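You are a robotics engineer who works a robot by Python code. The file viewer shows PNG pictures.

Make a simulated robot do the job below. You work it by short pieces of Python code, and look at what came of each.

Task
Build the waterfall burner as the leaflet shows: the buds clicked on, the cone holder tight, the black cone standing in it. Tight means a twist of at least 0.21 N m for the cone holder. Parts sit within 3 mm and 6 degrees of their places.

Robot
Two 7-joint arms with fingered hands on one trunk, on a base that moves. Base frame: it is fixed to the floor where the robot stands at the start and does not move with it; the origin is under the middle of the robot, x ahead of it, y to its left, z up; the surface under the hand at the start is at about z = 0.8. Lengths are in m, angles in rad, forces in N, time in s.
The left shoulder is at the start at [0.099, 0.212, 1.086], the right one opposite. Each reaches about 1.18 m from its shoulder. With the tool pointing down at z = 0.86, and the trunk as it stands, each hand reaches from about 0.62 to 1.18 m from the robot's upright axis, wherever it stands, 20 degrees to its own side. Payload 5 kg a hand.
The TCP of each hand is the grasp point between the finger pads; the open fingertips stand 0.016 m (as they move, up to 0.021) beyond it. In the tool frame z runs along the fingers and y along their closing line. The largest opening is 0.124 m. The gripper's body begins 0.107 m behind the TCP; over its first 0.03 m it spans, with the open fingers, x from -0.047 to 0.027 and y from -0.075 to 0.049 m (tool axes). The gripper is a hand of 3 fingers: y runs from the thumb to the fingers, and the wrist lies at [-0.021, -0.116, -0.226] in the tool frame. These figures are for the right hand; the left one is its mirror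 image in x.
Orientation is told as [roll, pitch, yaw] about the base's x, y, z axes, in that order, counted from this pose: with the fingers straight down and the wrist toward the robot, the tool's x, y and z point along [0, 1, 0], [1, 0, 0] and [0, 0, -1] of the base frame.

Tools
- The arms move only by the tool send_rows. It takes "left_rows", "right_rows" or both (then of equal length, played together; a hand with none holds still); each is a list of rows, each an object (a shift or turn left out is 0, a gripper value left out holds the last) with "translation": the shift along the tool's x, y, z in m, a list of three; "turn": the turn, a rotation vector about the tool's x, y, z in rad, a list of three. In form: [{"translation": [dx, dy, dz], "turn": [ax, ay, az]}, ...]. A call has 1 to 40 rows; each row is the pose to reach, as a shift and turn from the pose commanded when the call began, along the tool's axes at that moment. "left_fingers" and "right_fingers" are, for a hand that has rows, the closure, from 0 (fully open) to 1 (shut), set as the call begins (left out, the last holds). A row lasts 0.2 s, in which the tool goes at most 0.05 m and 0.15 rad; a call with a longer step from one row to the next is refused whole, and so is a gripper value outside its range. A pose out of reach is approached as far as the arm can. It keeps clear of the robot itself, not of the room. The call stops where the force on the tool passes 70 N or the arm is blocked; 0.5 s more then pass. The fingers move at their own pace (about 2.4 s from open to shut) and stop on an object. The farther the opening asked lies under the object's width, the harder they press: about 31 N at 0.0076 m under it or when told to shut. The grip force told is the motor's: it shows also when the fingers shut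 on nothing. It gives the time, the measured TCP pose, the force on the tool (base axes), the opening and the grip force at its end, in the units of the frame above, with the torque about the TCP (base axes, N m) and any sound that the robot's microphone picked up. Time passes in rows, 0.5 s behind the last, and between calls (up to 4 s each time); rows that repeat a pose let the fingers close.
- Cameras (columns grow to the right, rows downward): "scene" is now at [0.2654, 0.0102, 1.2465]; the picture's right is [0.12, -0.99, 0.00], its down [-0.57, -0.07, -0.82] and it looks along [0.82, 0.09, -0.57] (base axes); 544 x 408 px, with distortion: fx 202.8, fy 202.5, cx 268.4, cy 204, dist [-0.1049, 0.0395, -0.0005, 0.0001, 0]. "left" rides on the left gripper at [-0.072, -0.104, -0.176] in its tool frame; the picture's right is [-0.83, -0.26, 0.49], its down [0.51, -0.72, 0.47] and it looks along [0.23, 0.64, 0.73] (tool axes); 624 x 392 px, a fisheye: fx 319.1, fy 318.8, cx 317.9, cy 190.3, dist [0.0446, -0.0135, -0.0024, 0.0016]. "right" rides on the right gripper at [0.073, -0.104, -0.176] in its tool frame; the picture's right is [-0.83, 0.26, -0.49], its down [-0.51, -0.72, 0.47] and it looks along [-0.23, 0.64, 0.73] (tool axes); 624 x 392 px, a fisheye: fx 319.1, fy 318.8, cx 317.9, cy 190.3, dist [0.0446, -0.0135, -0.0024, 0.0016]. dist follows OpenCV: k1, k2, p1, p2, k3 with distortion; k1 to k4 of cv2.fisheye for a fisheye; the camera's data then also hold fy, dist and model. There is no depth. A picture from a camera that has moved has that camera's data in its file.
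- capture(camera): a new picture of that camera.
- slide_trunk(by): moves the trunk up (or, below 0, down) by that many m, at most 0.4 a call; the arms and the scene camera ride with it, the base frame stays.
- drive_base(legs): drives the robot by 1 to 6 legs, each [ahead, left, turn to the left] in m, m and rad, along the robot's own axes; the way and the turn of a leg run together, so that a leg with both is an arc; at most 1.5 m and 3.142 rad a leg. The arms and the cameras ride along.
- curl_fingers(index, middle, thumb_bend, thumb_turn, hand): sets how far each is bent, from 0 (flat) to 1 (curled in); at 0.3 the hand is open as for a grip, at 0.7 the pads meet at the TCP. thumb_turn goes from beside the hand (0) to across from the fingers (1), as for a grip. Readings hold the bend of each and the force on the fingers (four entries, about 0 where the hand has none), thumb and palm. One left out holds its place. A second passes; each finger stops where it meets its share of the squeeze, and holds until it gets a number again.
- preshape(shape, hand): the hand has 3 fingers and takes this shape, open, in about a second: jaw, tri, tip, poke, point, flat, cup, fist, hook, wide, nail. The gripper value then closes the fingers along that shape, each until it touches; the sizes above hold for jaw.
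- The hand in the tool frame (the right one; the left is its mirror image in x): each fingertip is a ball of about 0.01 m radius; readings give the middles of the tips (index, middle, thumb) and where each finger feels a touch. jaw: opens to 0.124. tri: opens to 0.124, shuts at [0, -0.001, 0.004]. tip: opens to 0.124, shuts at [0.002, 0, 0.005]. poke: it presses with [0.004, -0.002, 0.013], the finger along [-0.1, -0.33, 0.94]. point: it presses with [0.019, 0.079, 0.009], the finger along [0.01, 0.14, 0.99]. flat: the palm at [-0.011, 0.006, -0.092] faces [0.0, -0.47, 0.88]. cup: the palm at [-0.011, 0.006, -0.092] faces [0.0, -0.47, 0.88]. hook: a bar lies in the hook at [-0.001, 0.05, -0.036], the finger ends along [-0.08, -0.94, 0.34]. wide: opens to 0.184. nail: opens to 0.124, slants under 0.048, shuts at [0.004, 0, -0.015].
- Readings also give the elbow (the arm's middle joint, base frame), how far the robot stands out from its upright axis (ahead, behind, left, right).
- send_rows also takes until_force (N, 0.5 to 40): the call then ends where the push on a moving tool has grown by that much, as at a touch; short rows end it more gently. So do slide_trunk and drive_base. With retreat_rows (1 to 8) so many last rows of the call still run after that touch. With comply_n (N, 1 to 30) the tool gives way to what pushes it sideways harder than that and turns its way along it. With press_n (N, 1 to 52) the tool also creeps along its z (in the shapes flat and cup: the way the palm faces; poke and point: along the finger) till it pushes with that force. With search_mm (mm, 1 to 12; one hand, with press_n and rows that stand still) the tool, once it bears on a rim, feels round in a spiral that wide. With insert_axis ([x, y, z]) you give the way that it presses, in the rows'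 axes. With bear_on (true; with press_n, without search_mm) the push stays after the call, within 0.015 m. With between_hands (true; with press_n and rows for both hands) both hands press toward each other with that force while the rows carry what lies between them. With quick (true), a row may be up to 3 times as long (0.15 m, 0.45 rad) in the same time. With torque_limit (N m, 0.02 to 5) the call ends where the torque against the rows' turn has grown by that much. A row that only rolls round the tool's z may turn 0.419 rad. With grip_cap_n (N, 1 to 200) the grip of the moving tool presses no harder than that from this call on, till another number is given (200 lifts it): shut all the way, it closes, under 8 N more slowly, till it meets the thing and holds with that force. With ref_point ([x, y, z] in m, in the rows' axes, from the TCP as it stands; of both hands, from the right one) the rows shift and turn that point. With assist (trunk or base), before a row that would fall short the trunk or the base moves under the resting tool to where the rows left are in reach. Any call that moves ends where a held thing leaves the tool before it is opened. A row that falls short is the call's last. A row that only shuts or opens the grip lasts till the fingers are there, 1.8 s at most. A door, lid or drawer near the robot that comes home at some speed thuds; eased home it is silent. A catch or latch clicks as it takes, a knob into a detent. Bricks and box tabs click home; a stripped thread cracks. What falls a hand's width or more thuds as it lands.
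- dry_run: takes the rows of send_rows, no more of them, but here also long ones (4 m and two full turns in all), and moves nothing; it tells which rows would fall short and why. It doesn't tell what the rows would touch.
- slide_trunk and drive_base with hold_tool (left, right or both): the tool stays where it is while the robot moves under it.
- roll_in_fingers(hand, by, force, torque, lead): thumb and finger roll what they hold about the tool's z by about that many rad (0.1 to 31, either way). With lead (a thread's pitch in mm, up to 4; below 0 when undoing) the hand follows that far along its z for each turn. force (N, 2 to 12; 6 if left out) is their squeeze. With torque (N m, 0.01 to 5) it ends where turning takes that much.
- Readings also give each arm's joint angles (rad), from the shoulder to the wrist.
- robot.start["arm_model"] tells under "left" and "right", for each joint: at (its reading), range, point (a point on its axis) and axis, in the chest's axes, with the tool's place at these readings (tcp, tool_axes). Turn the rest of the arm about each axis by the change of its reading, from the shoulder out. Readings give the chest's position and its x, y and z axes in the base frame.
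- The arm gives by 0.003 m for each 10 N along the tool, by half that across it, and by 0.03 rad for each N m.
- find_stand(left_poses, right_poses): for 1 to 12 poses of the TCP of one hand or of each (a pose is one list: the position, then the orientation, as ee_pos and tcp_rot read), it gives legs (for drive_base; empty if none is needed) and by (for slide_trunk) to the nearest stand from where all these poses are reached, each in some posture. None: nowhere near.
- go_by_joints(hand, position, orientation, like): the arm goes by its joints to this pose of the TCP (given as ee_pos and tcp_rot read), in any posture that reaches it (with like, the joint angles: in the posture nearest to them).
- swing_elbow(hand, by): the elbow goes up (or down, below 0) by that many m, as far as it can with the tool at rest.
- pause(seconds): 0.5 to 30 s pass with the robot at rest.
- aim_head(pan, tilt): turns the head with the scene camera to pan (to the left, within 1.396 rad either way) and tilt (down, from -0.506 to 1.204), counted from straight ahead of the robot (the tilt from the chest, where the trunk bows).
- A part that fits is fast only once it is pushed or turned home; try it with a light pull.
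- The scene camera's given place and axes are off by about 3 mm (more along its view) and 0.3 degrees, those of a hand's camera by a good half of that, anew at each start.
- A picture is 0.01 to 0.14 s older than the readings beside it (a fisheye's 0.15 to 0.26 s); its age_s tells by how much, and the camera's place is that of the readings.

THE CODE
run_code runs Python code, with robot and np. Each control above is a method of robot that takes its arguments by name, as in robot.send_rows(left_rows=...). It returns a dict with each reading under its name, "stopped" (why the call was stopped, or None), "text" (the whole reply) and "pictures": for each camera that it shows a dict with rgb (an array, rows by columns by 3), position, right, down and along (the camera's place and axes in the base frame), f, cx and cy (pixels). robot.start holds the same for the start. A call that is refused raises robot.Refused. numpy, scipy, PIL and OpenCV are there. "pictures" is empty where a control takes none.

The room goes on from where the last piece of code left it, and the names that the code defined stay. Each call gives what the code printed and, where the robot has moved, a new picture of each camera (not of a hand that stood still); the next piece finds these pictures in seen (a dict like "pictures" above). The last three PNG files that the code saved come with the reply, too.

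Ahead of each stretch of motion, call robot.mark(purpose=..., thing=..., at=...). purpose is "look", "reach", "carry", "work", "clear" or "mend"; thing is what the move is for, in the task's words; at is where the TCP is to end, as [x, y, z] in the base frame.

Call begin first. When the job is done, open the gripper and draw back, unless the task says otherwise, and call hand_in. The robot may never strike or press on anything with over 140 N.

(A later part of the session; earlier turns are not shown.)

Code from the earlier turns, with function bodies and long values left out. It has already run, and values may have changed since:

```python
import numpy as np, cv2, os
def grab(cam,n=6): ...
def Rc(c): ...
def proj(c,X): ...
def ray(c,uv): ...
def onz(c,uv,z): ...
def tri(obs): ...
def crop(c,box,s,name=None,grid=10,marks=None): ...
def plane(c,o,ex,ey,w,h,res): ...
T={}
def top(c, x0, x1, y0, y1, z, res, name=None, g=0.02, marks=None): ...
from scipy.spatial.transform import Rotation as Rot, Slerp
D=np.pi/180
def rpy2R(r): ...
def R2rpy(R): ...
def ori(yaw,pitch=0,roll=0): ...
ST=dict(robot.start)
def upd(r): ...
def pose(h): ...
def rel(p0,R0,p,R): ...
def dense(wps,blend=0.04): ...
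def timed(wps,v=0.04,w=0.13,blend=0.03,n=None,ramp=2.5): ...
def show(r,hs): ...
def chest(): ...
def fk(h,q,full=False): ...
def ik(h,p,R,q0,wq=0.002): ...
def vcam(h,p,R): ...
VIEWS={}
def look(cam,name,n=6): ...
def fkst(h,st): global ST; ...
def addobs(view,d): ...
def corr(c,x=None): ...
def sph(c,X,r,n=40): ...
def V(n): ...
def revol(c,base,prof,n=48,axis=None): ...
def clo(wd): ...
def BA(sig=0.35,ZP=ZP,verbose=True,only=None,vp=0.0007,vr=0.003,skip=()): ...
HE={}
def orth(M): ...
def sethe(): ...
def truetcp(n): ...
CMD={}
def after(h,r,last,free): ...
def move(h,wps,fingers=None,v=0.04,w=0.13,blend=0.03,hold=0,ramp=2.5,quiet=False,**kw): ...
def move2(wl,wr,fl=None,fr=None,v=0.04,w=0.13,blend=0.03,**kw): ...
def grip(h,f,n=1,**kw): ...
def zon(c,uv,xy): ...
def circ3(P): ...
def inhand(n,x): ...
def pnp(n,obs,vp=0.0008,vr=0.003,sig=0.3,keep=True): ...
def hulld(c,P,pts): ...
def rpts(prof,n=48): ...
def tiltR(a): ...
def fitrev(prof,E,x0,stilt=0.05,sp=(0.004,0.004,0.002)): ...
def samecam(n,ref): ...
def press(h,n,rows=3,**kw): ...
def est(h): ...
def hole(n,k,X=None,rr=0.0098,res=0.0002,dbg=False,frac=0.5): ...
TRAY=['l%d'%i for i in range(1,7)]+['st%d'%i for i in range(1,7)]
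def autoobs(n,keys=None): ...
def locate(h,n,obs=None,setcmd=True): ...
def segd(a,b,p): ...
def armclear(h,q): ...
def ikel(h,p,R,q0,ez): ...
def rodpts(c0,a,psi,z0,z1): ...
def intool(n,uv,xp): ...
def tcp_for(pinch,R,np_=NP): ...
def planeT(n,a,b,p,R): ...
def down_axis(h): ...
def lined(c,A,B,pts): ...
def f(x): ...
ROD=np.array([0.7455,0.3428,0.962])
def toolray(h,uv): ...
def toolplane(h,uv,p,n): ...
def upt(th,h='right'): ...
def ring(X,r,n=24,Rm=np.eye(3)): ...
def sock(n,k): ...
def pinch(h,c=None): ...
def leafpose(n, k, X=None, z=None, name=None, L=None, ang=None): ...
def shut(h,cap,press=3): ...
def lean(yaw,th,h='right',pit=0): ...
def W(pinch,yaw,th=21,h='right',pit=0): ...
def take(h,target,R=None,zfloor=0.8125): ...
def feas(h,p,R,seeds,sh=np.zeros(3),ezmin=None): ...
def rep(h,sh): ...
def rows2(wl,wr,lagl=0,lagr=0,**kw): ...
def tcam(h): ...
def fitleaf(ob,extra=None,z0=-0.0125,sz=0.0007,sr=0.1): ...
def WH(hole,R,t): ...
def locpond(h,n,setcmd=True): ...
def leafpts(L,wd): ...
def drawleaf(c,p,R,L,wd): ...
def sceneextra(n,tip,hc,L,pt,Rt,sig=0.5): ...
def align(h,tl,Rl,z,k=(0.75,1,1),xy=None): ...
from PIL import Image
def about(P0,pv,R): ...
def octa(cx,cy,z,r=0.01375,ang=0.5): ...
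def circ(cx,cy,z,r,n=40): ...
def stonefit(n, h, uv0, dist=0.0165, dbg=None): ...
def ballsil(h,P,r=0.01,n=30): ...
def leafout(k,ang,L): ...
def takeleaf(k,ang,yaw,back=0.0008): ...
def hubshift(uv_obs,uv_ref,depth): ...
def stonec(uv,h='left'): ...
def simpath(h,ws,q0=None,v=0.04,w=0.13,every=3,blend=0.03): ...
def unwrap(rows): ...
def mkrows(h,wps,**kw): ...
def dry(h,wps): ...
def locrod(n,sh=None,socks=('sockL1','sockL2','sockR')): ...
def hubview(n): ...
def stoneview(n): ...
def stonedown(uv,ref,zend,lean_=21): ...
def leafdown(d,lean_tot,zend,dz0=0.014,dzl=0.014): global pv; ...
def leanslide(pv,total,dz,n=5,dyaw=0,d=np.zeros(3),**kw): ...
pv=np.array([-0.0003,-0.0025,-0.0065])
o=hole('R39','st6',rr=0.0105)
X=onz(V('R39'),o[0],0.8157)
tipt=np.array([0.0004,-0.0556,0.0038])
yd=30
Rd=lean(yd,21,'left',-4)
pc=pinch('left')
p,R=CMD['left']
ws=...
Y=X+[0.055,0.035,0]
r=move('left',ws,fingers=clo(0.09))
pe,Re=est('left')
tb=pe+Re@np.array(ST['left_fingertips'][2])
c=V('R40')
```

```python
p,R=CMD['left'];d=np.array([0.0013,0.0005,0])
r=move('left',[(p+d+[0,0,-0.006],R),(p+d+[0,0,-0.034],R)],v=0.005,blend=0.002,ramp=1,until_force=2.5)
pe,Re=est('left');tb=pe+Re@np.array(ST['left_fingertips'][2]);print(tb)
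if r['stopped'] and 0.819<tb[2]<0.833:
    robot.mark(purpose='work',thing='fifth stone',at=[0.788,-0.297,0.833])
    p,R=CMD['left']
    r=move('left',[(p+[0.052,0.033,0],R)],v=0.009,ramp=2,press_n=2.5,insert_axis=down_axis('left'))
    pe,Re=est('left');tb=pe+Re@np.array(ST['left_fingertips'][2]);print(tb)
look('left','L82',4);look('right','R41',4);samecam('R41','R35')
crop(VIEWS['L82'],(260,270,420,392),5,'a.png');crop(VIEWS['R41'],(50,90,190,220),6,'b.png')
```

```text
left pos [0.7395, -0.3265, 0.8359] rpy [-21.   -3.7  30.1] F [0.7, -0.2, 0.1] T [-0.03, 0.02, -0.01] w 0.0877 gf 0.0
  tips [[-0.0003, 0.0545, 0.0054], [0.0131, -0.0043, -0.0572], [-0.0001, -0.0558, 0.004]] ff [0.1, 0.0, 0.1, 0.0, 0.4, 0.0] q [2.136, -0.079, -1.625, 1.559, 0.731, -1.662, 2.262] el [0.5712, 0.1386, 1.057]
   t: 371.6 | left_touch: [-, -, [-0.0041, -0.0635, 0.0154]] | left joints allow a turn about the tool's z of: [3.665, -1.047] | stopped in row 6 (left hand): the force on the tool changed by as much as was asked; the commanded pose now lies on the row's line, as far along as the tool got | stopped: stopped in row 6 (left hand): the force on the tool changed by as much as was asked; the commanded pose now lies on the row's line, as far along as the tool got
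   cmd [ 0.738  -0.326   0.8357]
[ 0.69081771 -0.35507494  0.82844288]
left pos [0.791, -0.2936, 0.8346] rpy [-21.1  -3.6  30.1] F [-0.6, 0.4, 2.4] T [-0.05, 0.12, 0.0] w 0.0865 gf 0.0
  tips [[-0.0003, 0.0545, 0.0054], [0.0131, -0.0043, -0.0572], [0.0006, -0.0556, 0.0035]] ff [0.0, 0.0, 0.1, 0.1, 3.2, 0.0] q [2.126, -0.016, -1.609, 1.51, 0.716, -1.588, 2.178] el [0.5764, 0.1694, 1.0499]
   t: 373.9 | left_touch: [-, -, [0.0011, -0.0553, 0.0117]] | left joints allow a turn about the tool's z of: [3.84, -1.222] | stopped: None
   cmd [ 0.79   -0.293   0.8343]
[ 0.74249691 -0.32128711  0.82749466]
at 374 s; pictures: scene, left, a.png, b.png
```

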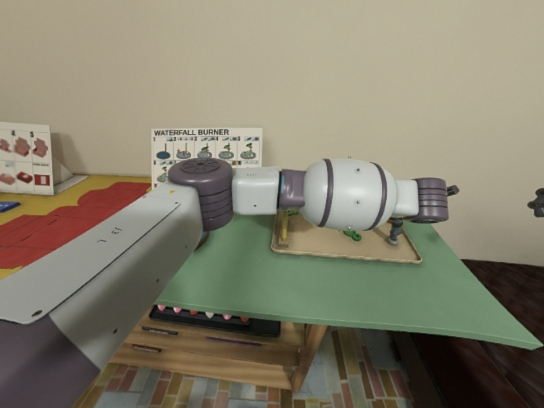

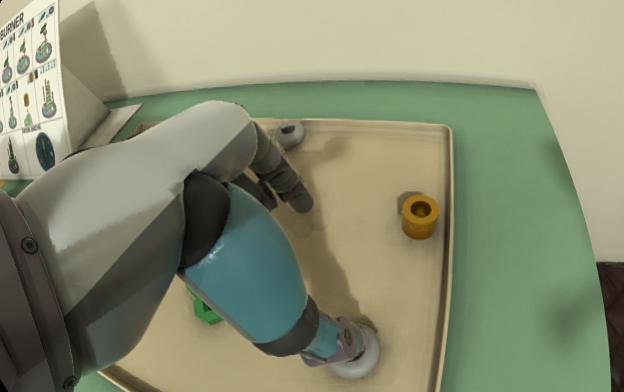

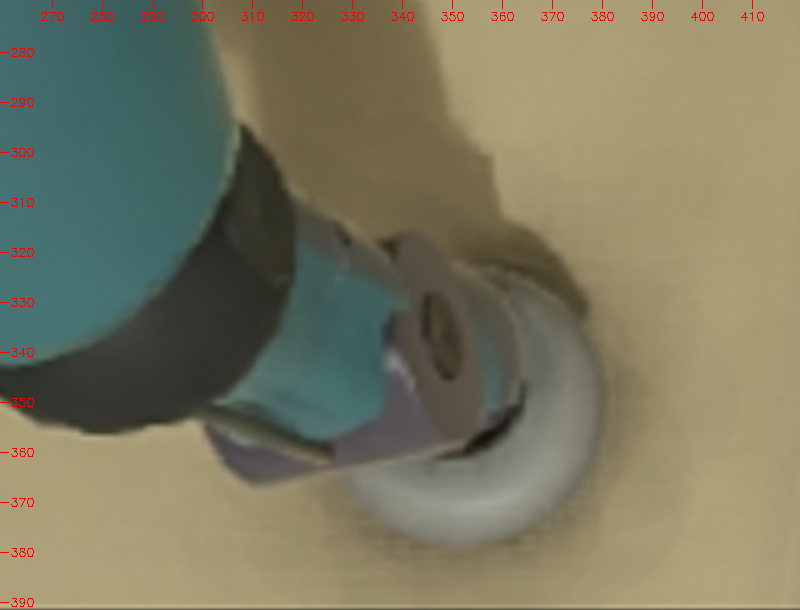

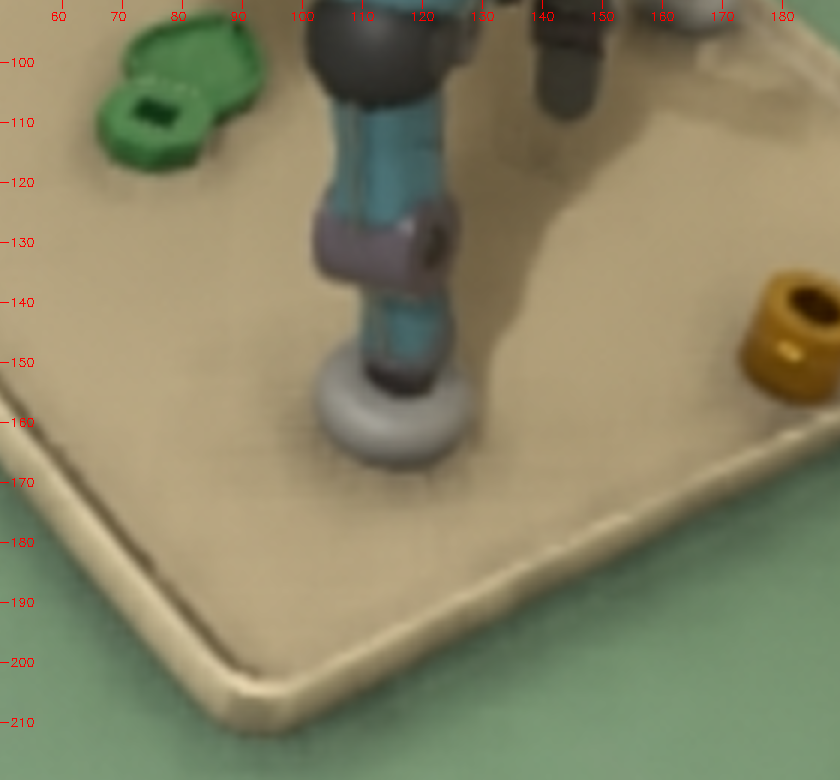

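```python
robot.mark(purpose='reach',thing='fifth stone',at=[0.742,-0.325,0.80])
T['st6']=np.r_[onz(V('L82'),(353.5,350.5),0.809)[:2],0.8157];X=T['st6'];print(X)
p,R=CMD['left']
ws=[(p+[-0.001,-0.001,0.016],R),W([X[0]+0.009,X[1]+0.005,0.857],30,21,'left',-1),W([X[0],X[1],0.84],30,21,'left')]
r=move('left',ws,fingers=clo(0.045),v=0.011,blend=0.008,ramp=1.5)
look('left','L83',4);o=hole('L83','st6',rr=0.0105);print(o)
print(onz(V('L83'),o[0],0.8157),truetcp('L83')[0],est('left')[0],CMD['left'][0])
c=V('L83');crop(c,(260,200,400,370),5,'a.png',marks=proj(c,circ(*onz(V('L83'),o[0],0.8157)[:2],0.8157,0.0075)))
```

```text
[ 0.74072186 -0.32724882  0.8157    ]
left pos [0.7441, -0.3287, 0.8237] rpy [-21.2   0.3  30.3] F [-1.1, 0.6, 0.5] T [-0.02, -0.03, -0.01] w 0.0447 gf 0.2
  tips [[-0.0036, 0.0322, -0.0144], [0.0131, -0.0043, -0.0572], [-0.0026, -0.0325, -0.0154]] ff [0.1, 0.1, 0.0, 0.1, 0.0, 0.1] q [2.094, -0.068, -1.583, 1.534, 0.74, -1.639, 2.234] el [0.5728, 0.141, 1.0357]
   t: 376.0 | left joints allow a turn about the tool's z of: [3.665, -1.222] | stopped: None
   cmd [ 0.7422 -0.3297  0.8242]
(array([313.24025717, 266.31891261]), 0.00020602)
[ 0.7397312  -0.32503413  0.8157    ] [ 0.74269131 -0.32856377  0.82462698] [ 0.74353513 -0.3285988   0.82418626] [ 0.7421526  -0.32972693  0.82417433]
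at 376 s; pictures: scene, left, a.png
```

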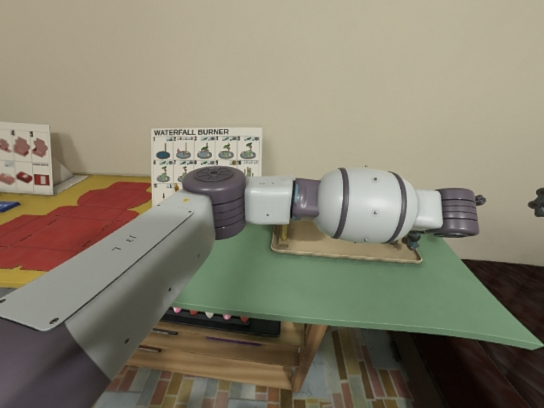

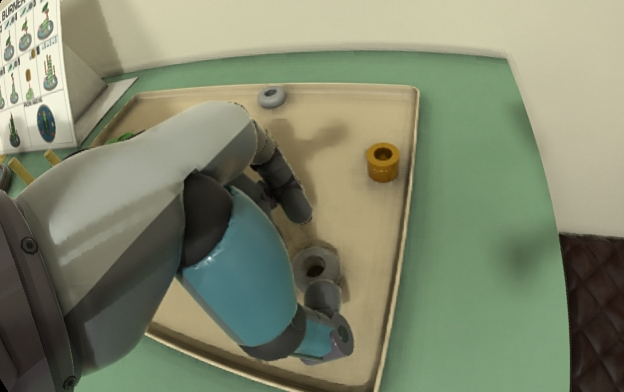

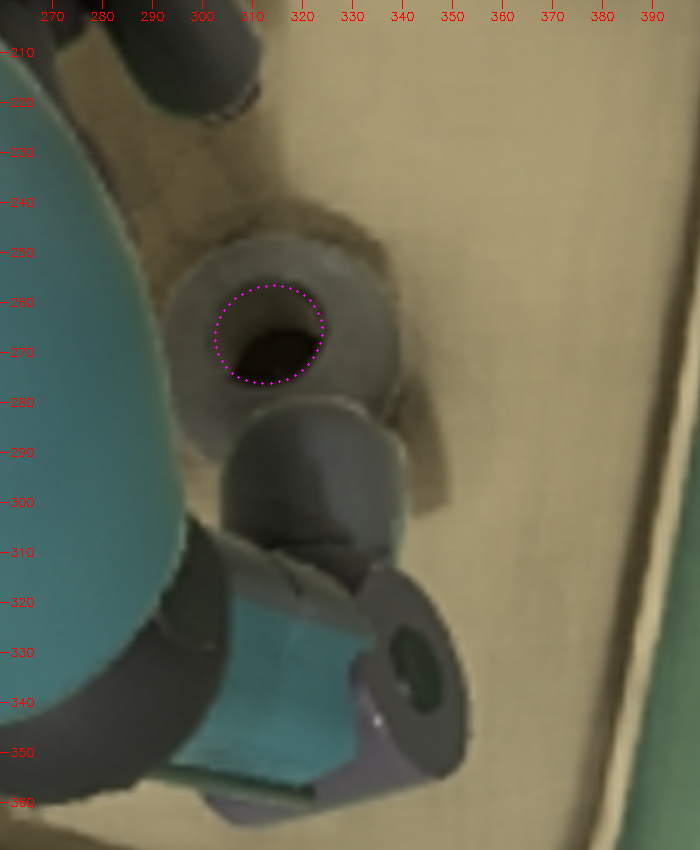

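```python
T['st6']=onz(V('L83'),(313.4,266.6),0.8157);CMD['left']=((CMD['left'][0]+truetcp('L83')[0])/2,CMD['left'][1])
r=take('left',T['st6'],lean(30,21,'left'))
look('left','L84',4);crop(VIEWS['L84'],(260,190,380,310),6,'a.png')
```

```text
left pos [0.7421, -0.3286, 0.7988] rpy [-21.2   0.3  30.3] F [0.4, 0.1, 0.7] T [0.02, -0.01, 0.02] w 0.0446 gf 0.1
  tips [[-0.0036, 0.0322, -0.0144], [0.0131, -0.0043, -0.0572], [-0.0026, -0.0325, -0.0154]] ff [0.4, 0.0, 0.1, 0.0, 0.2, 0.0] q [2.068, -0.07, -1.609, 1.527, 0.716, -1.618, 2.248] el [0.5712, 0.1408, 1.023]
   t: 378.0 | left_touch: [[0.0024, 0.0262, -0.0063], -, -] | left joints allow a turn about the tool's z of: [3.665, -1.222] | stopped in row 7 (left hand): the force on the tool changed by as much as was asked; the commanded pose now lies on the row's line, as far along as the tool got | stopped: stopped in row 7 (left hand): the force on the tool changed by as much as was asked; the commanded pose now lies on the row's line, as far along as the tool got
   cmd [ 0.7424 -0.3288  0.7993]
pinch [ 0.741  -0.3262  0.8151]
at 378 s; pictures: scene, left, a.png
```

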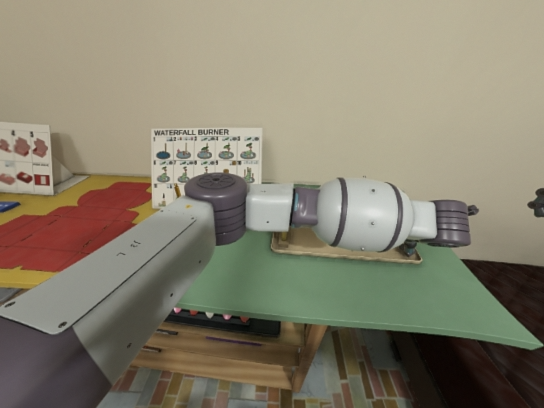

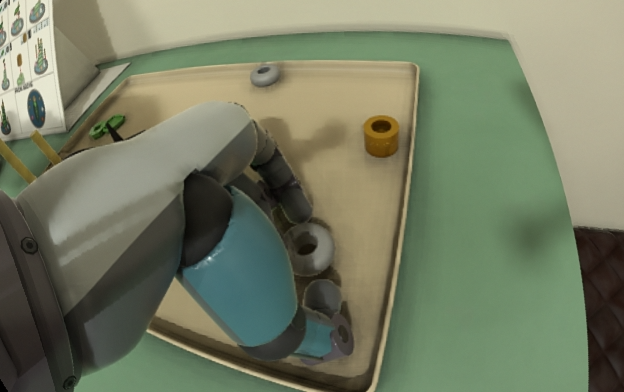

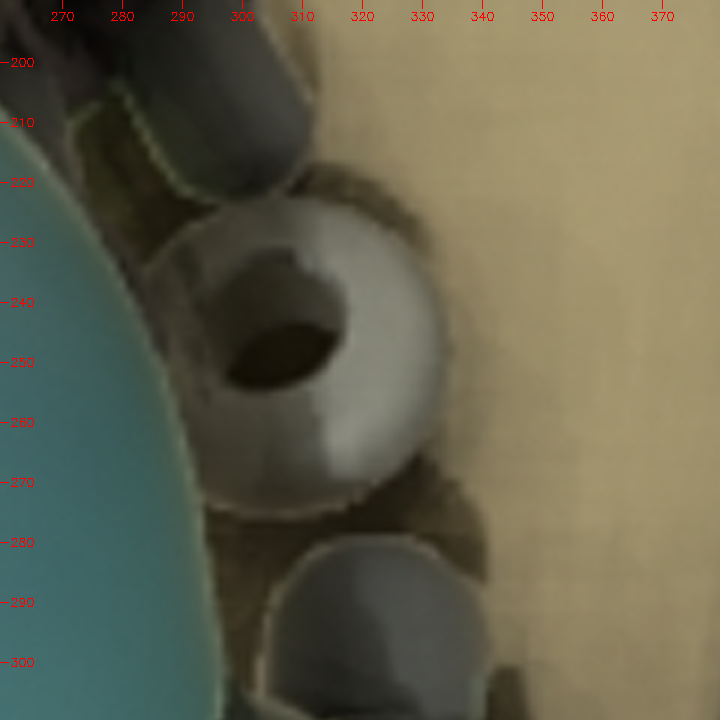

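```python
u=upt(21,'left');a=toolplane('left',(305,243.2),u*0.0165,u);b=toolplane('left',(310.3,246.5),u*0.0165,u);p,R=CMD['left'];d=R@(a-b);d[2]=0;print(a.round(4),b.round(4),d.round(4))
r=move('left',[(p+d+[0,0,0.0003],R)],v=0.003,ramp=1)
r=shut('left',6)
robot.mark(purpose='carry',thing='fifth stone',at=[0.7455,0.3428,0.902])
p,R=CMD['left']
r=move('left',[(p+[0,0,0.03],R)],v=0.008,ramp=1.5)
look('left','L85',4);crop(VIEWS['L85'],(270,205,360,295),8,'b.png')
```

```text
[-0.002   0.0036 -0.0169] [-0.0044  0.0001 -0.016 ] [0.0017 0.004  0.    ]
left pos [0.7429, -0.3235, 0.7995] rpy [-21.2   0.3  30.3] F [-1.0, 0.6, 0.5] T [-0.01, -0.02, -0.01] w 0.0441 gf 0.1
  tips [[-0.0036, 0.0322, -0.0144], [0.0131, -0.0043, -0.0572], [-0.0026, -0.0325, -0.0154]] ff [0.1, 0.0, 0.1, 0.0, 0.1, 0.1] q [2.066, -0.059, -1.607, 1.536, 0.714, -1.618, 2.246] el [0.5717, 0.1449, 1.0248]
   t: 378.8 | left joints allow a turn about the tool's z of: [3.665, -1.222] | stopped: None
   cmd [ 0.7441 -0.3247  0.7996]
left pos [0.7433, -0.3237, 0.7987] rpy [-21.2   0.3  30.3] F [-1.1, 0.5, 2.7] T [-0.01, 0.04, 0.01] w 0.0288 gf 5.7
  tips [[-0.0048, 0.0228, -0.015], [0.0129, -0.0027, -0.0701], [-0.0035, -0.026, -0.0172]] ff [5.7, 0.0, 0.0, 0.1, 7.9, 0.0] q [2.065, -0.059, -1.607, 1.536, 0.714, -1.618, 2.246] el [0.5718, 0.1468, 1.0215]
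   t: 381.1 | left_mean force: [-0.66, -0.07, 2.58] | left_touch: [[-0.0046, 0.0162, -0.0153], -, [-0.0026, -0.0172, -0.0129]] | right_mean force: [0.21, 0.06, 0.26] | left joints allow a turn about the tool's z of: [3.665, -1.222] | stopped: None
left pos [0.7434, -0.3236, 0.826] rpy [-21.2   0.3  30.3] F [-0.6, -0.6, -0.5] T [0.02, 0.0, 0.01] w 0.0292 gf 3.0
  tips [[-0.0039, 0.0241, -0.0148], [0.0132, -0.0039, -0.0653], [-0.0038, -0.0267, -0.0161]] ff [2.9, 0.1, 0.0, 0.1, 2.8, 0.1] q [2.086, -0.059, -1.571, 1.543, 0.731, -1.646, 2.224] el [0.573, 0.1498, 1.0318]
   t: 382.6 | left_touch: [[-0.0026, 0.0153, -0.0147], -, [-0.0033, -0.018, -0.0149]] | left joints allow a turn about the tool's z of: [3.665, -1.047] | stopped: None
   cmd [ 0.7435 -0.3237  0.8288]
at 383 s; pictures: scene, left, b.png
```

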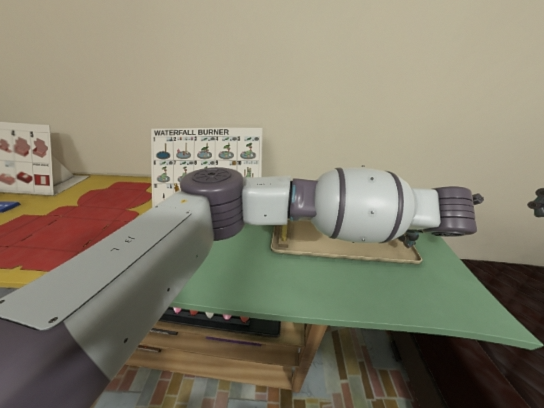

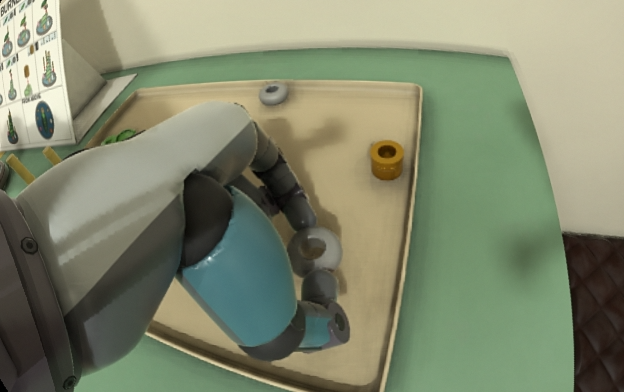

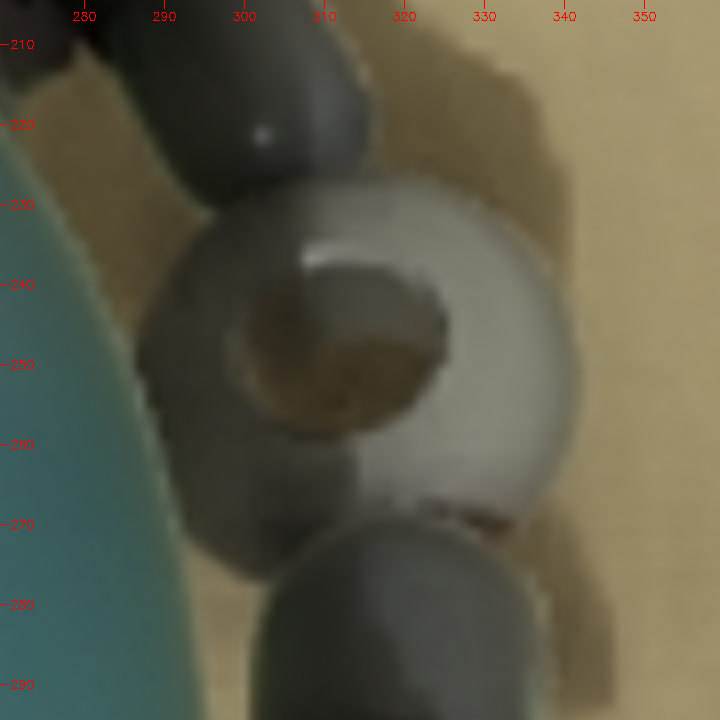

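```python
TRAY.remove('st6')
tc=stonec((314.3,252));print(tc.round(4))
Rr=lean(30,21,'left');p,R=CMD['left']
ws=[(p+[0,0.005,0.06],R),WH([0.755,-0.2,1.005],Rr,tc),WH([0.75,0.27,1.008],Rr,tc),WH([ROD[0]+0.001,ROD[1],0.983],Rr,tc)]
r=move('left',ws,v=0.036,blend=0.035)
look('left','L86',4);pe,Re=est('left');pt,Rt=truetcp('L86');print('centre est',(pe+Re@tc).round(4),'cam',(pt+Rt@tc).round(4))
crop(VIEWS['L86'],(270,205,400,345),6,'a.png',marks=proj(V('L86'),np.vstack([circ(*ROD[:2],0.962,0.0036,12),circ(*T['sockR'],0.0057,16)])))
```

```text
[-0.004  -0.002  -0.0113]
left pos [0.7484, 0.343, 0.9688] rpy [-21.2   0.3  30.1] F [0.2, -0.2, -0.3] T [-0.03, -0.03, 0.0] w 0.0288 gf 3.4
  tips [[-0.0038, 0.0242, -0.0137], [0.0132, -0.0039, -0.0653], [-0.0033, -0.0263, -0.0161]] ff [2.5, 0.1, 0.0, 0.1, 2.5, 0.0] q [2.098, 1.274, -1.26, 2.073, 1.087, -1.302, 1.475] el [0.2687, 0.6567, 1.0798]
   t: 387.9 | left_touch: [[-0.0033, 0.0159, -0.0139], -, [-0.0035, -0.0169, -0.0152]] | left joints allow a turn about the tool's z of: [4.014, -1.745] | stopped: None
   cmd [0.7484 0.3435 0.971 ]
centre est [0.7466 0.3431 0.9804] cam [0.7447 0.343  0.9799]
at 388 s; pictures: scene, left, a.png
```

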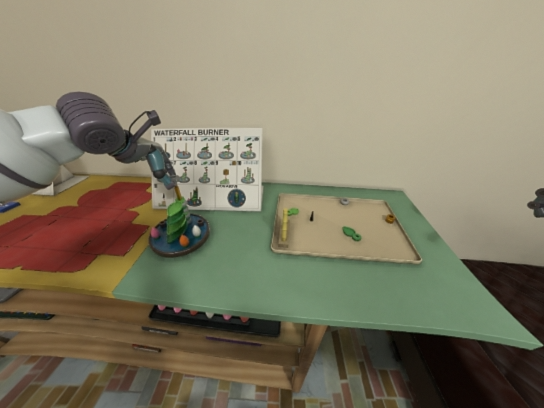

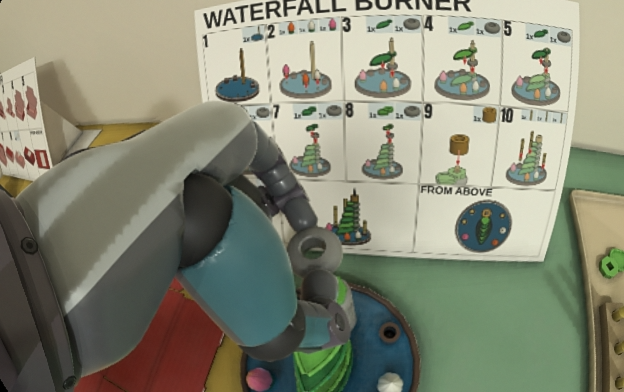

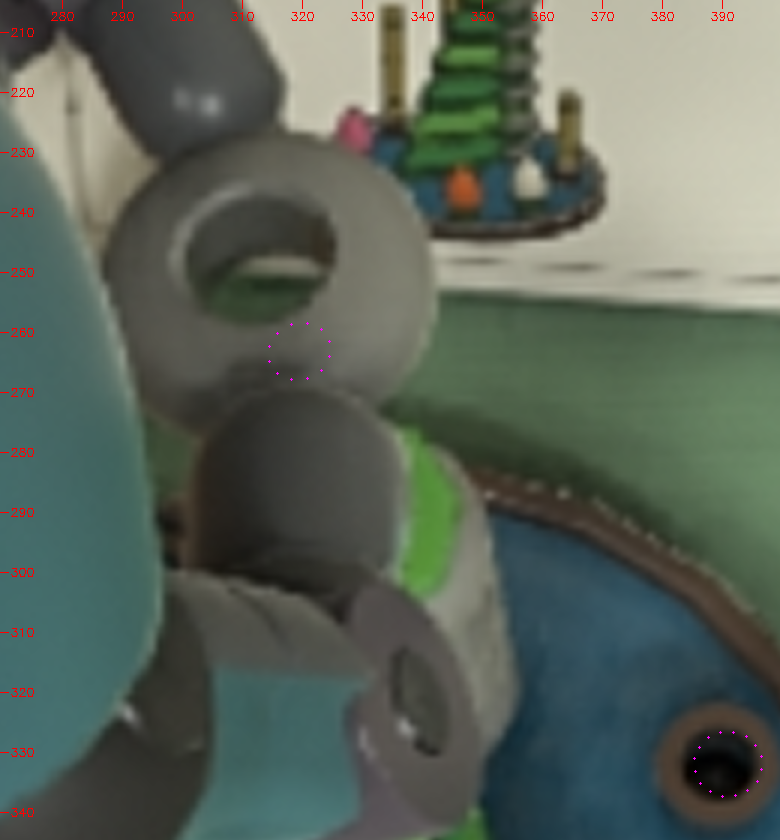

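```python
tc=stonec((314.7,252.2))
p,R=CMD['left'];d=np.array([-0.0003,0.0011,0])
r=move('left',[(p+d+[0,0,-0.005],R),(p+d+[0,0,-0.022],R)],v=0.005,blend=0.003,ramp=1.5,until_force=3)
stoneview('L87')
```

```text
left pos [0.7471, 0.3438, 0.9487] rpy [-21.2   0.3  30.3] F [0.3, -0.2, 0.2] T [0.02, 0.02, 0.0] w 0.0288 gf 3.1
  tips [[-0.0038, 0.0242, -0.0137], [0.0132, -0.0039, -0.0653], [-0.0033, -0.0263, -0.0161]] ff [2.5, 0.0, 0.0, 0.1, 2.6, 0.0] q [2.098, 1.281, -1.304, 2.08, 1.059, -1.267, 1.496] el [0.2676, 0.6609, 1.0763]
   t: 389.6 | left_touch: [[-0.0025, 0.016, -0.0148], -, [-0.0036, -0.0167, -0.0161]] | left joints allow a turn about the tool's z of: [4.014, -1.745] | stopped: None
   cmd [0.7481 0.3446 0.949 ]
centre est [0.7461 0.3426 0.9601]
[[312.8 247. ]
 [313.9 250. ]
 [314.7 252.2]
 [316.5 257.1]]
at 390 s; pictures: scene, left, a.png
```

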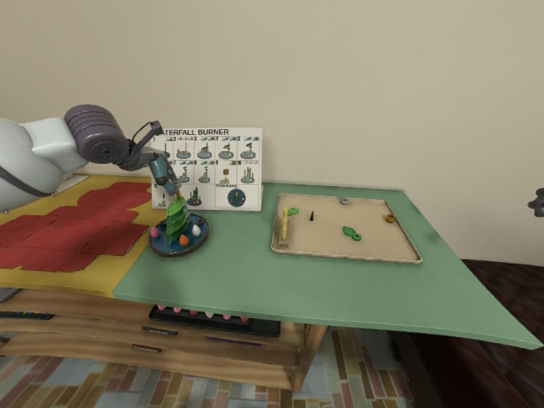

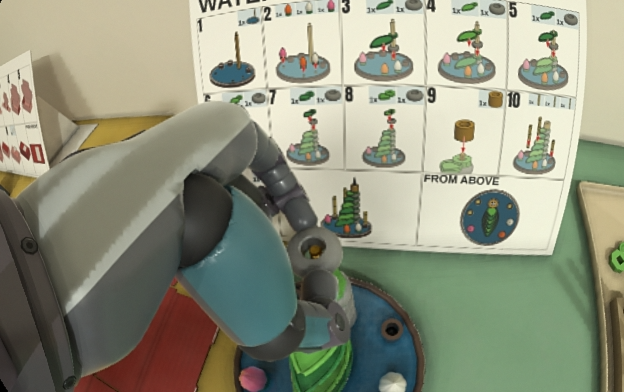

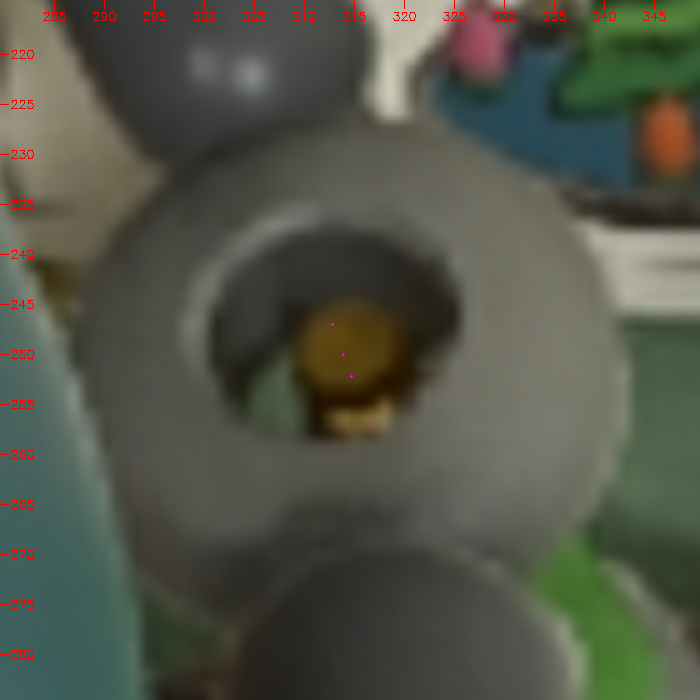

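```python
r=stonedown((314.3,249.3),(314.0,250.3),0.894)
look('left','L88',4);crop(VIEWS['L88'],(250,190,390,330),5,'a.png')
if r['stopped'] and abs(r['left_ee_pos'][2]-0.903)<0.004:
    robot.mark(purpose='clear',thing='fifth stone',at=[0.75,0.341,1.0])
    p,R=CMD['left'];r=move('left',[(p+[0,0,0.001],R)],fingers=clo(0.043),v=0.005,hold=1)
X=T['l5'];a5=np.arctan2(*(T['l5tip']-X)[[1,0]])/D;print(X,a5)
top(V('L56'),0.72,0.82,-0.26,-0.16,0.81,0.00014,'b.png',marks=leafout('l5',a5,0.056))
a6=np.arctan2(*(T['l6tip']-T['l6'])[[1,0]])/D;print(T['l6'],a6)
top(V('L56'),0.81,0.91,-0.06,0.05,0.81,0.00014,'c.png',marks=leafout('l6',a6,0.043))
```

```text
[ 0.0007 -0.      0.    ]
left pos [0.7482, 0.3442, 0.9009] rpy [-21.2   0.3  30.3] F [-0.1, -0.8, 1.1] T [0.02, -0.01, 0.0] w 0.0287 gf 4.0
  tips [[-0.0059, 0.0238, -0.0137], [0.0136, -0.004, -0.0658], [-0.0029, -0.0264, -0.0174]] ff [3.9, 0.1, 0.0, 0.0, 3.9, 0.1] q [2.018, 1.288, -1.318, 2.089, 0.986, -1.206, 1.531] el [0.2661, 0.664, 1.0688]
   t: 392.6 | left_touch: [[-0.0034, 0.0161, -0.0138], -, [-0.0036, -0.0167, -0.0164]] | left joints allow a turn about the tool's z of: [4.014, -1.745] | stopped in row 13 (left hand): the force on the tool changed by as much as was asked; the commanded pose now lies on the row's line, as far along as the tool got | stopped: stopped in row 13 (left hand): the force on the tool changed by as much as was asked; the commanded pose now lies on the row's line, as far along as the tool got
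   cmd [0.7485 0.3437 0.9014]
left pos [0.7482, 0.3442, 0.901] rpy [-21.2   0.3  30.3] F [0.6, 0.7, -0.2] T [-0.01, 0.01, -0.02] w 0.043 gf 0.1
  tips [[-0.0035, 0.0317, -0.0137], [0.0129, -0.0039, -0.0572], [-0.0033, -0.0318, -0.0167]] ff [0.0, 0.0, 0.0, 0.1, 0.1, 0.0] q [2.016, 1.288, -1.318, 2.089, 0.986, -1.206, 1.531] el [0.2622, 0.6613, 1.0658]
   t: 394.2 | left joints allow a turn about the tool's z of: [4.014, -1.745] | stopped: None
   cmd [0.7485 0.3437 0.9024]
[ 0.74866036 -0.21558603  0.81008998] 34.89131428104033
[0.85240751 0.00378117 0.81003845] -45.01230009163432
at 394 s; pictures: scene, left, a.png, b.png, c.png
```

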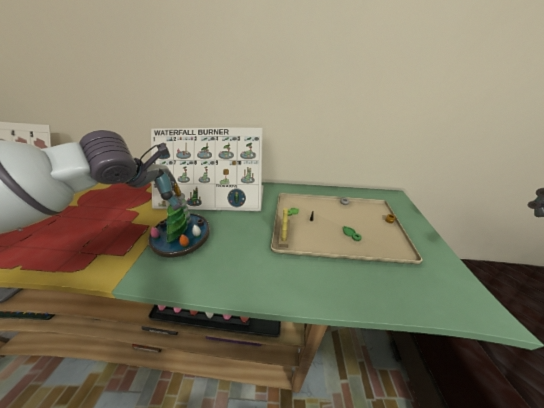

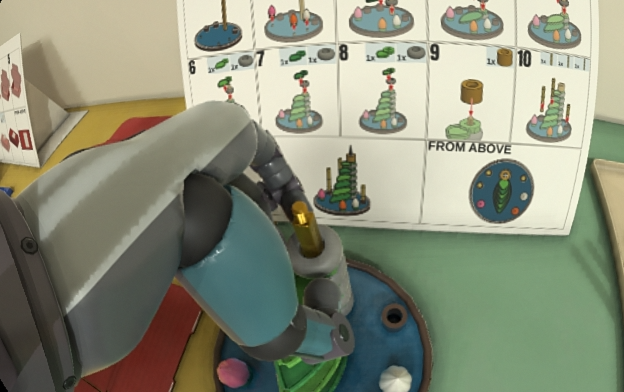

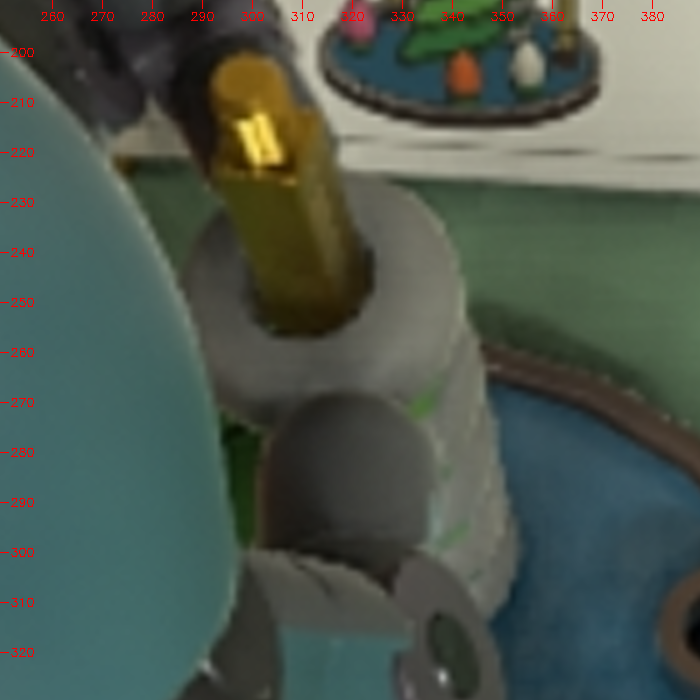

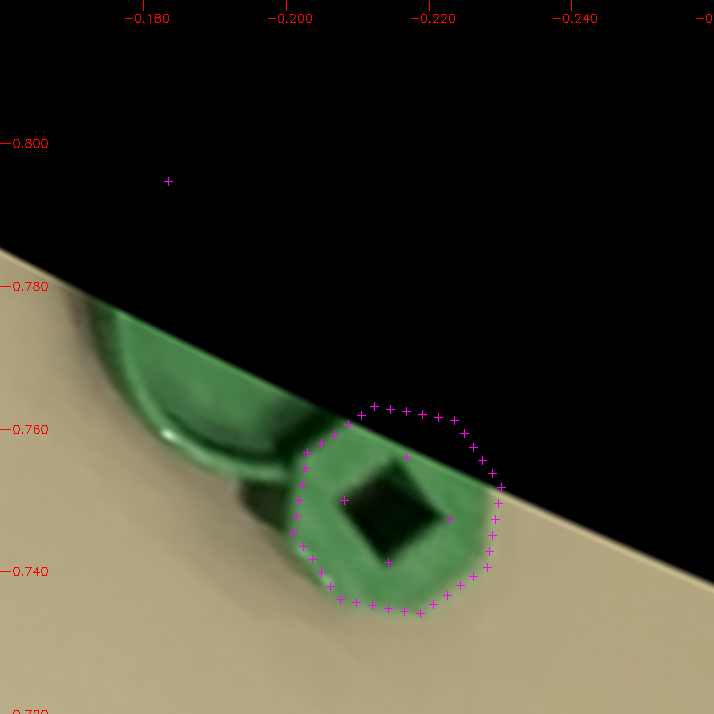

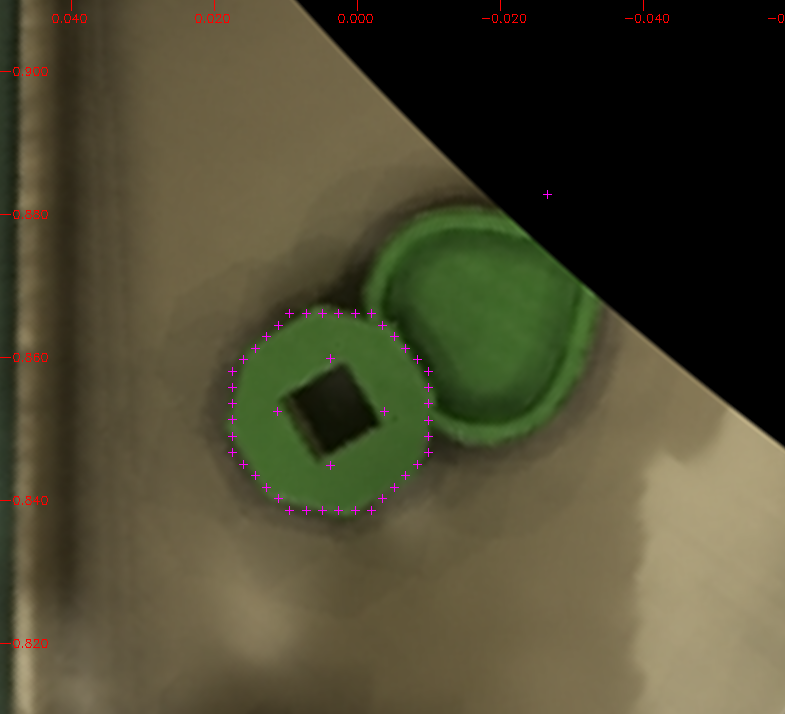

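```python
robot.mark(purpose='reach',thing='fifth leaf',at=[0.749,-0.216,0.80])
a5=35.5;y5=a5-90;X=T['l5']
pc=pinch('left');p,R=CMD['left']
ws=[(p+[0,0,1.01-pc[2]],R),W([0.755,0.02,1.015],-22,10,'left'),W([X[0],X[1]+0.01,0.96],y5+3,3,'left',-2),W([X[0],X[1],0.842],y5,3,'left',-2)]
print(dry('left',ws+[W([X[0],X[1],0.814],y5,3,'left',-2)]));q=simpath('left',ws+[W([X[0],X[1],0.814],y5,3,'left',-2)],every=3)
pf,Rf=W([X[0],X[1],0.814],y5,3,'left',-2);print('wrist',pf+Rf@[0.021,-0.116,-0.226],'cam',pf+Rf@HE['left'][0])
```

```text
every row is in reach
left fingertips at the last pose, as now bent (base frame): [[0.77, -0.242, 0.814], [0.763, -0.201, 0.855], [0.733, -0.19, 0.815]]
0 [0.749 0.344 0.911] [ 2.03  1.29 -1.31  2.09  1.   -1.22  1.52] 0.0 clr (array([0.416, 1.   ]), array([0.265, 0.661, 1.067]))
3 [0.749 0.314 0.995] [ 2.14  1.23 -1.25  2.07  1.13 -1.33  1.41] 0.0 clr (array([0.442, 1.   ]), array([0.293, 0.65 , 1.087]))
6 [0.752 0.195 0.996] [ 2.17  1.04 -1.26  2.05  1.19 -1.31  1.22] 0.0 clr (array([0.379, 1.   ]), array([0.369, 0.608, 1.089]))
9 [0.754 0.076 0.998] [ 2.2   0.83 -1.28  1.97  1.26 -1.29  0.99] 0.0 clr (array([0.324, 1.   ]), array([0.447, 0.542, 1.094]))
12 [ 0.754 -0.042  0.984] [ 2.2   0.62 -1.31  1.86  1.29 -1.23  0.79] 0.0 clr (array([0.276, 0.973]), array([0.509, 0.459, 1.093]))
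15 [ 0.752 -0.157  0.956] [ 2.18  0.41 -1.35  1.73  1.29 -1.16  0.59] 0.0 clr (array([0.229, 0.777]), array([0.552, 0.368, 1.083]))
18 [ 0.751 -0.211  0.866] [ 2.08  0.31 -1.42  1.65  1.23 -1.05  0.46] 0.0 clr (array([0.145, 0.735]), array([0.562, 0.325, 1.037]))
21 [ 0.751 -0.215  0.798] [ 2.01  0.31 -1.47  1.63  1.17 -0.98  0.44] 0.0 clr (array([0.088, 0.759]), array([0.558, 0.322, 1.   ]))
wrist [ 0.70557928 -0.09497169  1.01848042] cam [ 0.63582062 -0.16293847  0.97290526]
at 394 s; pictures: scene
```

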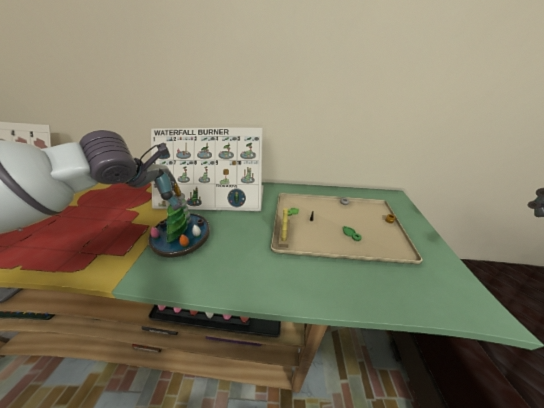

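```python
ws[-1]=W([X[0],X[1],0.85],y5,3,'left',-2)
r=move('left',ws)
print(armclear('left',ST['left_joint angles']))
look('left','L89',6)
try: locate('left','L89');CMD['left']=((CMD['left'][0]+ws[-1][0])/2,CMD['left'][1])
except Exception as e: print(e)
top(V('L89'),0.70,0.81,-0.27,-0.16,0.81,0.00015,'b.png',marks=leafout('l5',a5,0.056))
q=simpath('left',[W([X[0],X[1],0.812],y5,3,'left',-2)],v=0.01,every=9)
look('right','R42',3);Image.fromarray(VIEWS['R42']['rgb']).save('c.png')
```

```text
left pos [0.7511, -0.2156, 0.8339] rpy [ -3.4  -2.2 -54.2] F [-0.1, 0.1, 0.5] T [0.01, -0.03, 0.01] w 0.0428 gf 0.1
  tips [[-0.0035, 0.0317, -0.0137], [0.0129, -0.0039, -0.0572], [-0.0033, -0.0318, -0.0167]] ff [0.1, 0.0, 0.0, 0.0, 0.1, 0.0] q [2.047, 0.307, -1.445, 1.637, 1.21, -1.004, 0.442] el [0.5598, 0.3207, 1.0188]
   t: 398.9 | left joints allow a turn about the tool's z of: [2.967, -2.793] | stopped: None
   cmd [ 0.7507 -0.2148  0.8341]
(array([0.117, 0.746]), array([0.561, 0.322, 1.019]))
[]
cannot reshape array of size 0 into shape (2,)
0 [ 0.751 -0.215  0.832] [ 2.05  0.31 -1.45  1.64  1.21 -1.01  0.44] 0.0 clr (array([0.116, 0.747]), array([0.561, 0.322, 1.02 ]))
6 [ 0.751 -0.215  0.796] [ 2.01  0.31 -1.47  1.63  1.17 -0.97  0.44] 0.0 clr (array([0.086, 0.76 ]), array([0.558, 0.322, 1.001]))
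at 399 s; pictures: scene, left, b.png, c.png
```

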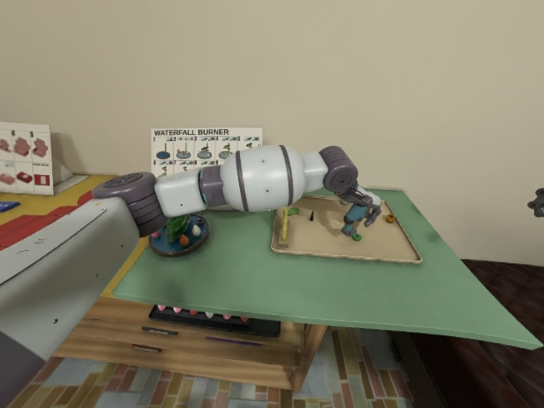

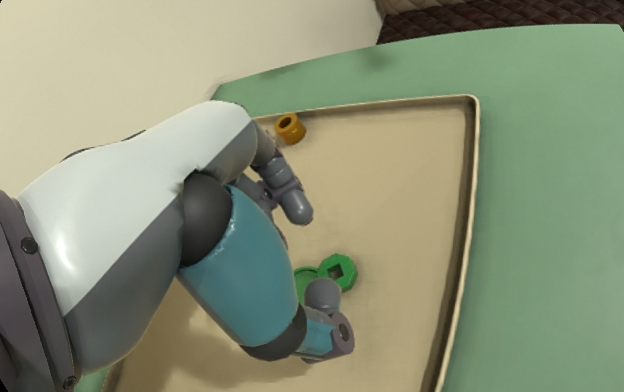

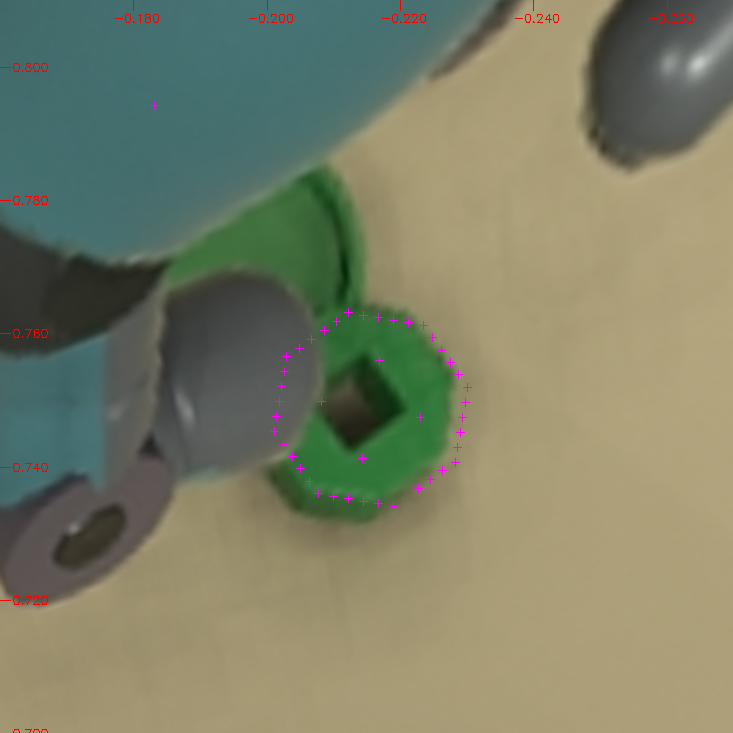

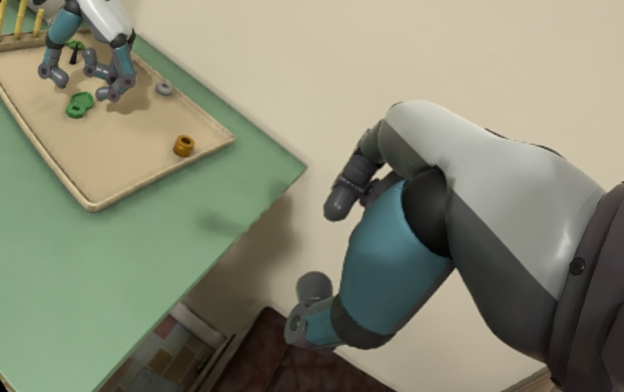

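```python
r=upd(robot.swing_elbow(hand='left',by=0.07));show(r,['left']);print(armclear('left',ST['left_joint angles']))
look('left','L90',6)
top(V('L90'),0.70,0.81,-0.27,-0.16,0.81,0.00015,'b.png',marks=leafout('l5',a5,0.056))
print(truetcp('L90')[0],est('left')[0],CMD['left'][0])
```

```text
left pos [0.7524, -0.216, 0.8335] rpy [ -3.2  -2.2 -54.3] F [-0.3, 0.4, -0.3] T [0.0, 0.02, 0.0] w 0.0428 gf 0.0
  tips [[-0.0035, 0.0317, -0.0137], [0.0129, -0.0039, -0.0572], [-0.0033, -0.0318, -0.0167]] ff [0.1, 0.1, 0.1, 0.0, 0.0, 0.1] q [2.213, 0.309, -1.665, 1.635, 1.316, -0.834, 0.508] el [0.5635, 0.3229, 1.0923]
   t: 400.1 | stopped: None
(array([0.133, 0.793]), array([0.565, 0.324, 1.093]))
[ 0.75176895 -0.21501591  0.83290558] [ 0.75233439 -0.2152861   0.83347193] [ 0.75074912 -0.21477925  0.83407435]
at 400 s; pictures: scene, b.png
```

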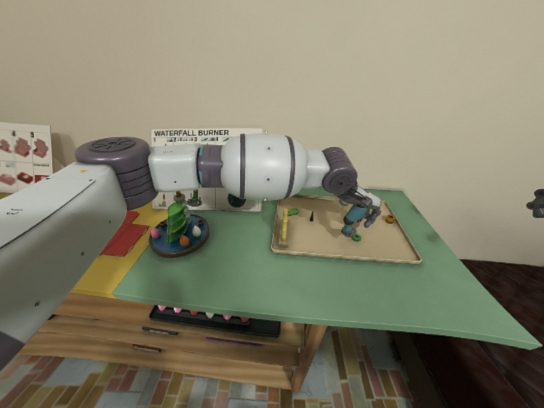

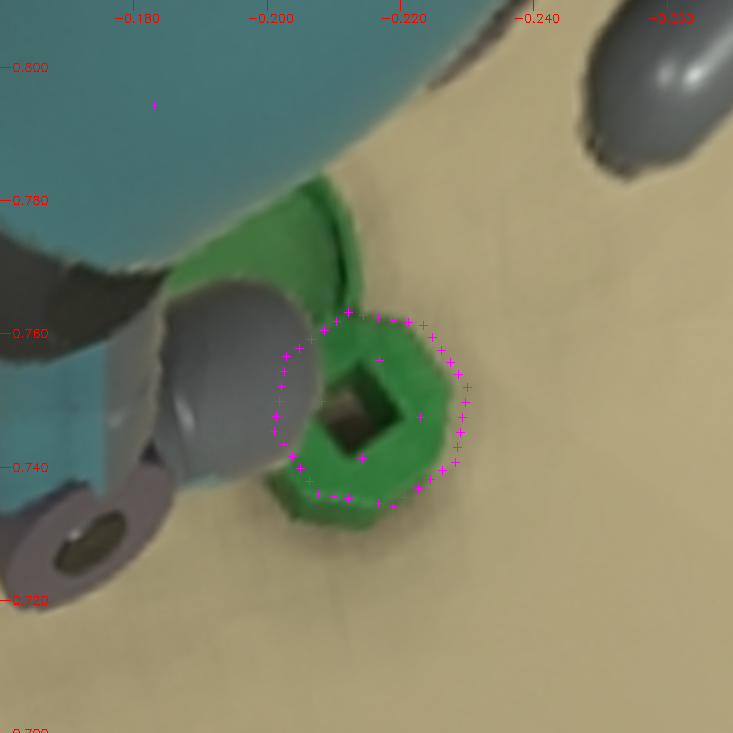

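```python
T['l5']=np.array([0.7487,-0.2134,0.81]);a5=36.5;y5=a5-90
d=np.array([np.cos(a5*D),np.sin(a5*D),0]);CMD['left']=((CMD['left'][0]+truetcp('L90')[0])/2,CMD['left'][1])
r=take('left',T['l5']-d*0.0008,lean(y5,3,'left',-2))
look('left','L91',4);crop(VIEWS['L91'],(260,190,380,310),6,'a.png');print(armclear('left',ST['left_joint angles']))
```

```text
left pos [0.7518, -0.213, 0.7989] rpy [ -3.2  -2.1 -53.4] F [1.3, 0.6, 0.0] T [-0.02, -0.02, 0.02] w 0.0428 gf 0.1
  tips [[-0.0035, 0.0317, -0.0137], [0.0129, -0.0039, -0.0572], [-0.0033, -0.0318, -0.0167]] ff [0.0, 0.0, 0.0, 0.0, 0.4, 0.0] q [2.189, 0.309, -1.693, 1.634, 1.265, -0.806, 0.541] el [0.5642, 0.3244, 1.0747]
   t: 402.6 | left_touch: [-, -, [-0.001, -0.0329, -0.0058]] | left joints allow a turn about the tool's z of: [2.967, -2.793] | stopped in row 10 (left hand): the force on the tool changed by as much as was asked; the commanded pose now lies on the row's line, as far along as the tool got | stopped: stopped in row 10 (left hand): the force on the tool changed by as much as was asked; the commanded pose now lies on the row's line, as far along as the tool got
   cmd [ 0.7529 -0.2127  0.7994]
pinch [ 0.7508 -0.2135  0.8153]
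(array([0.103, 0.797]), array([0.566, 0.324, 1.075]))
at 403 s; pictures: scene, left, a.png
```

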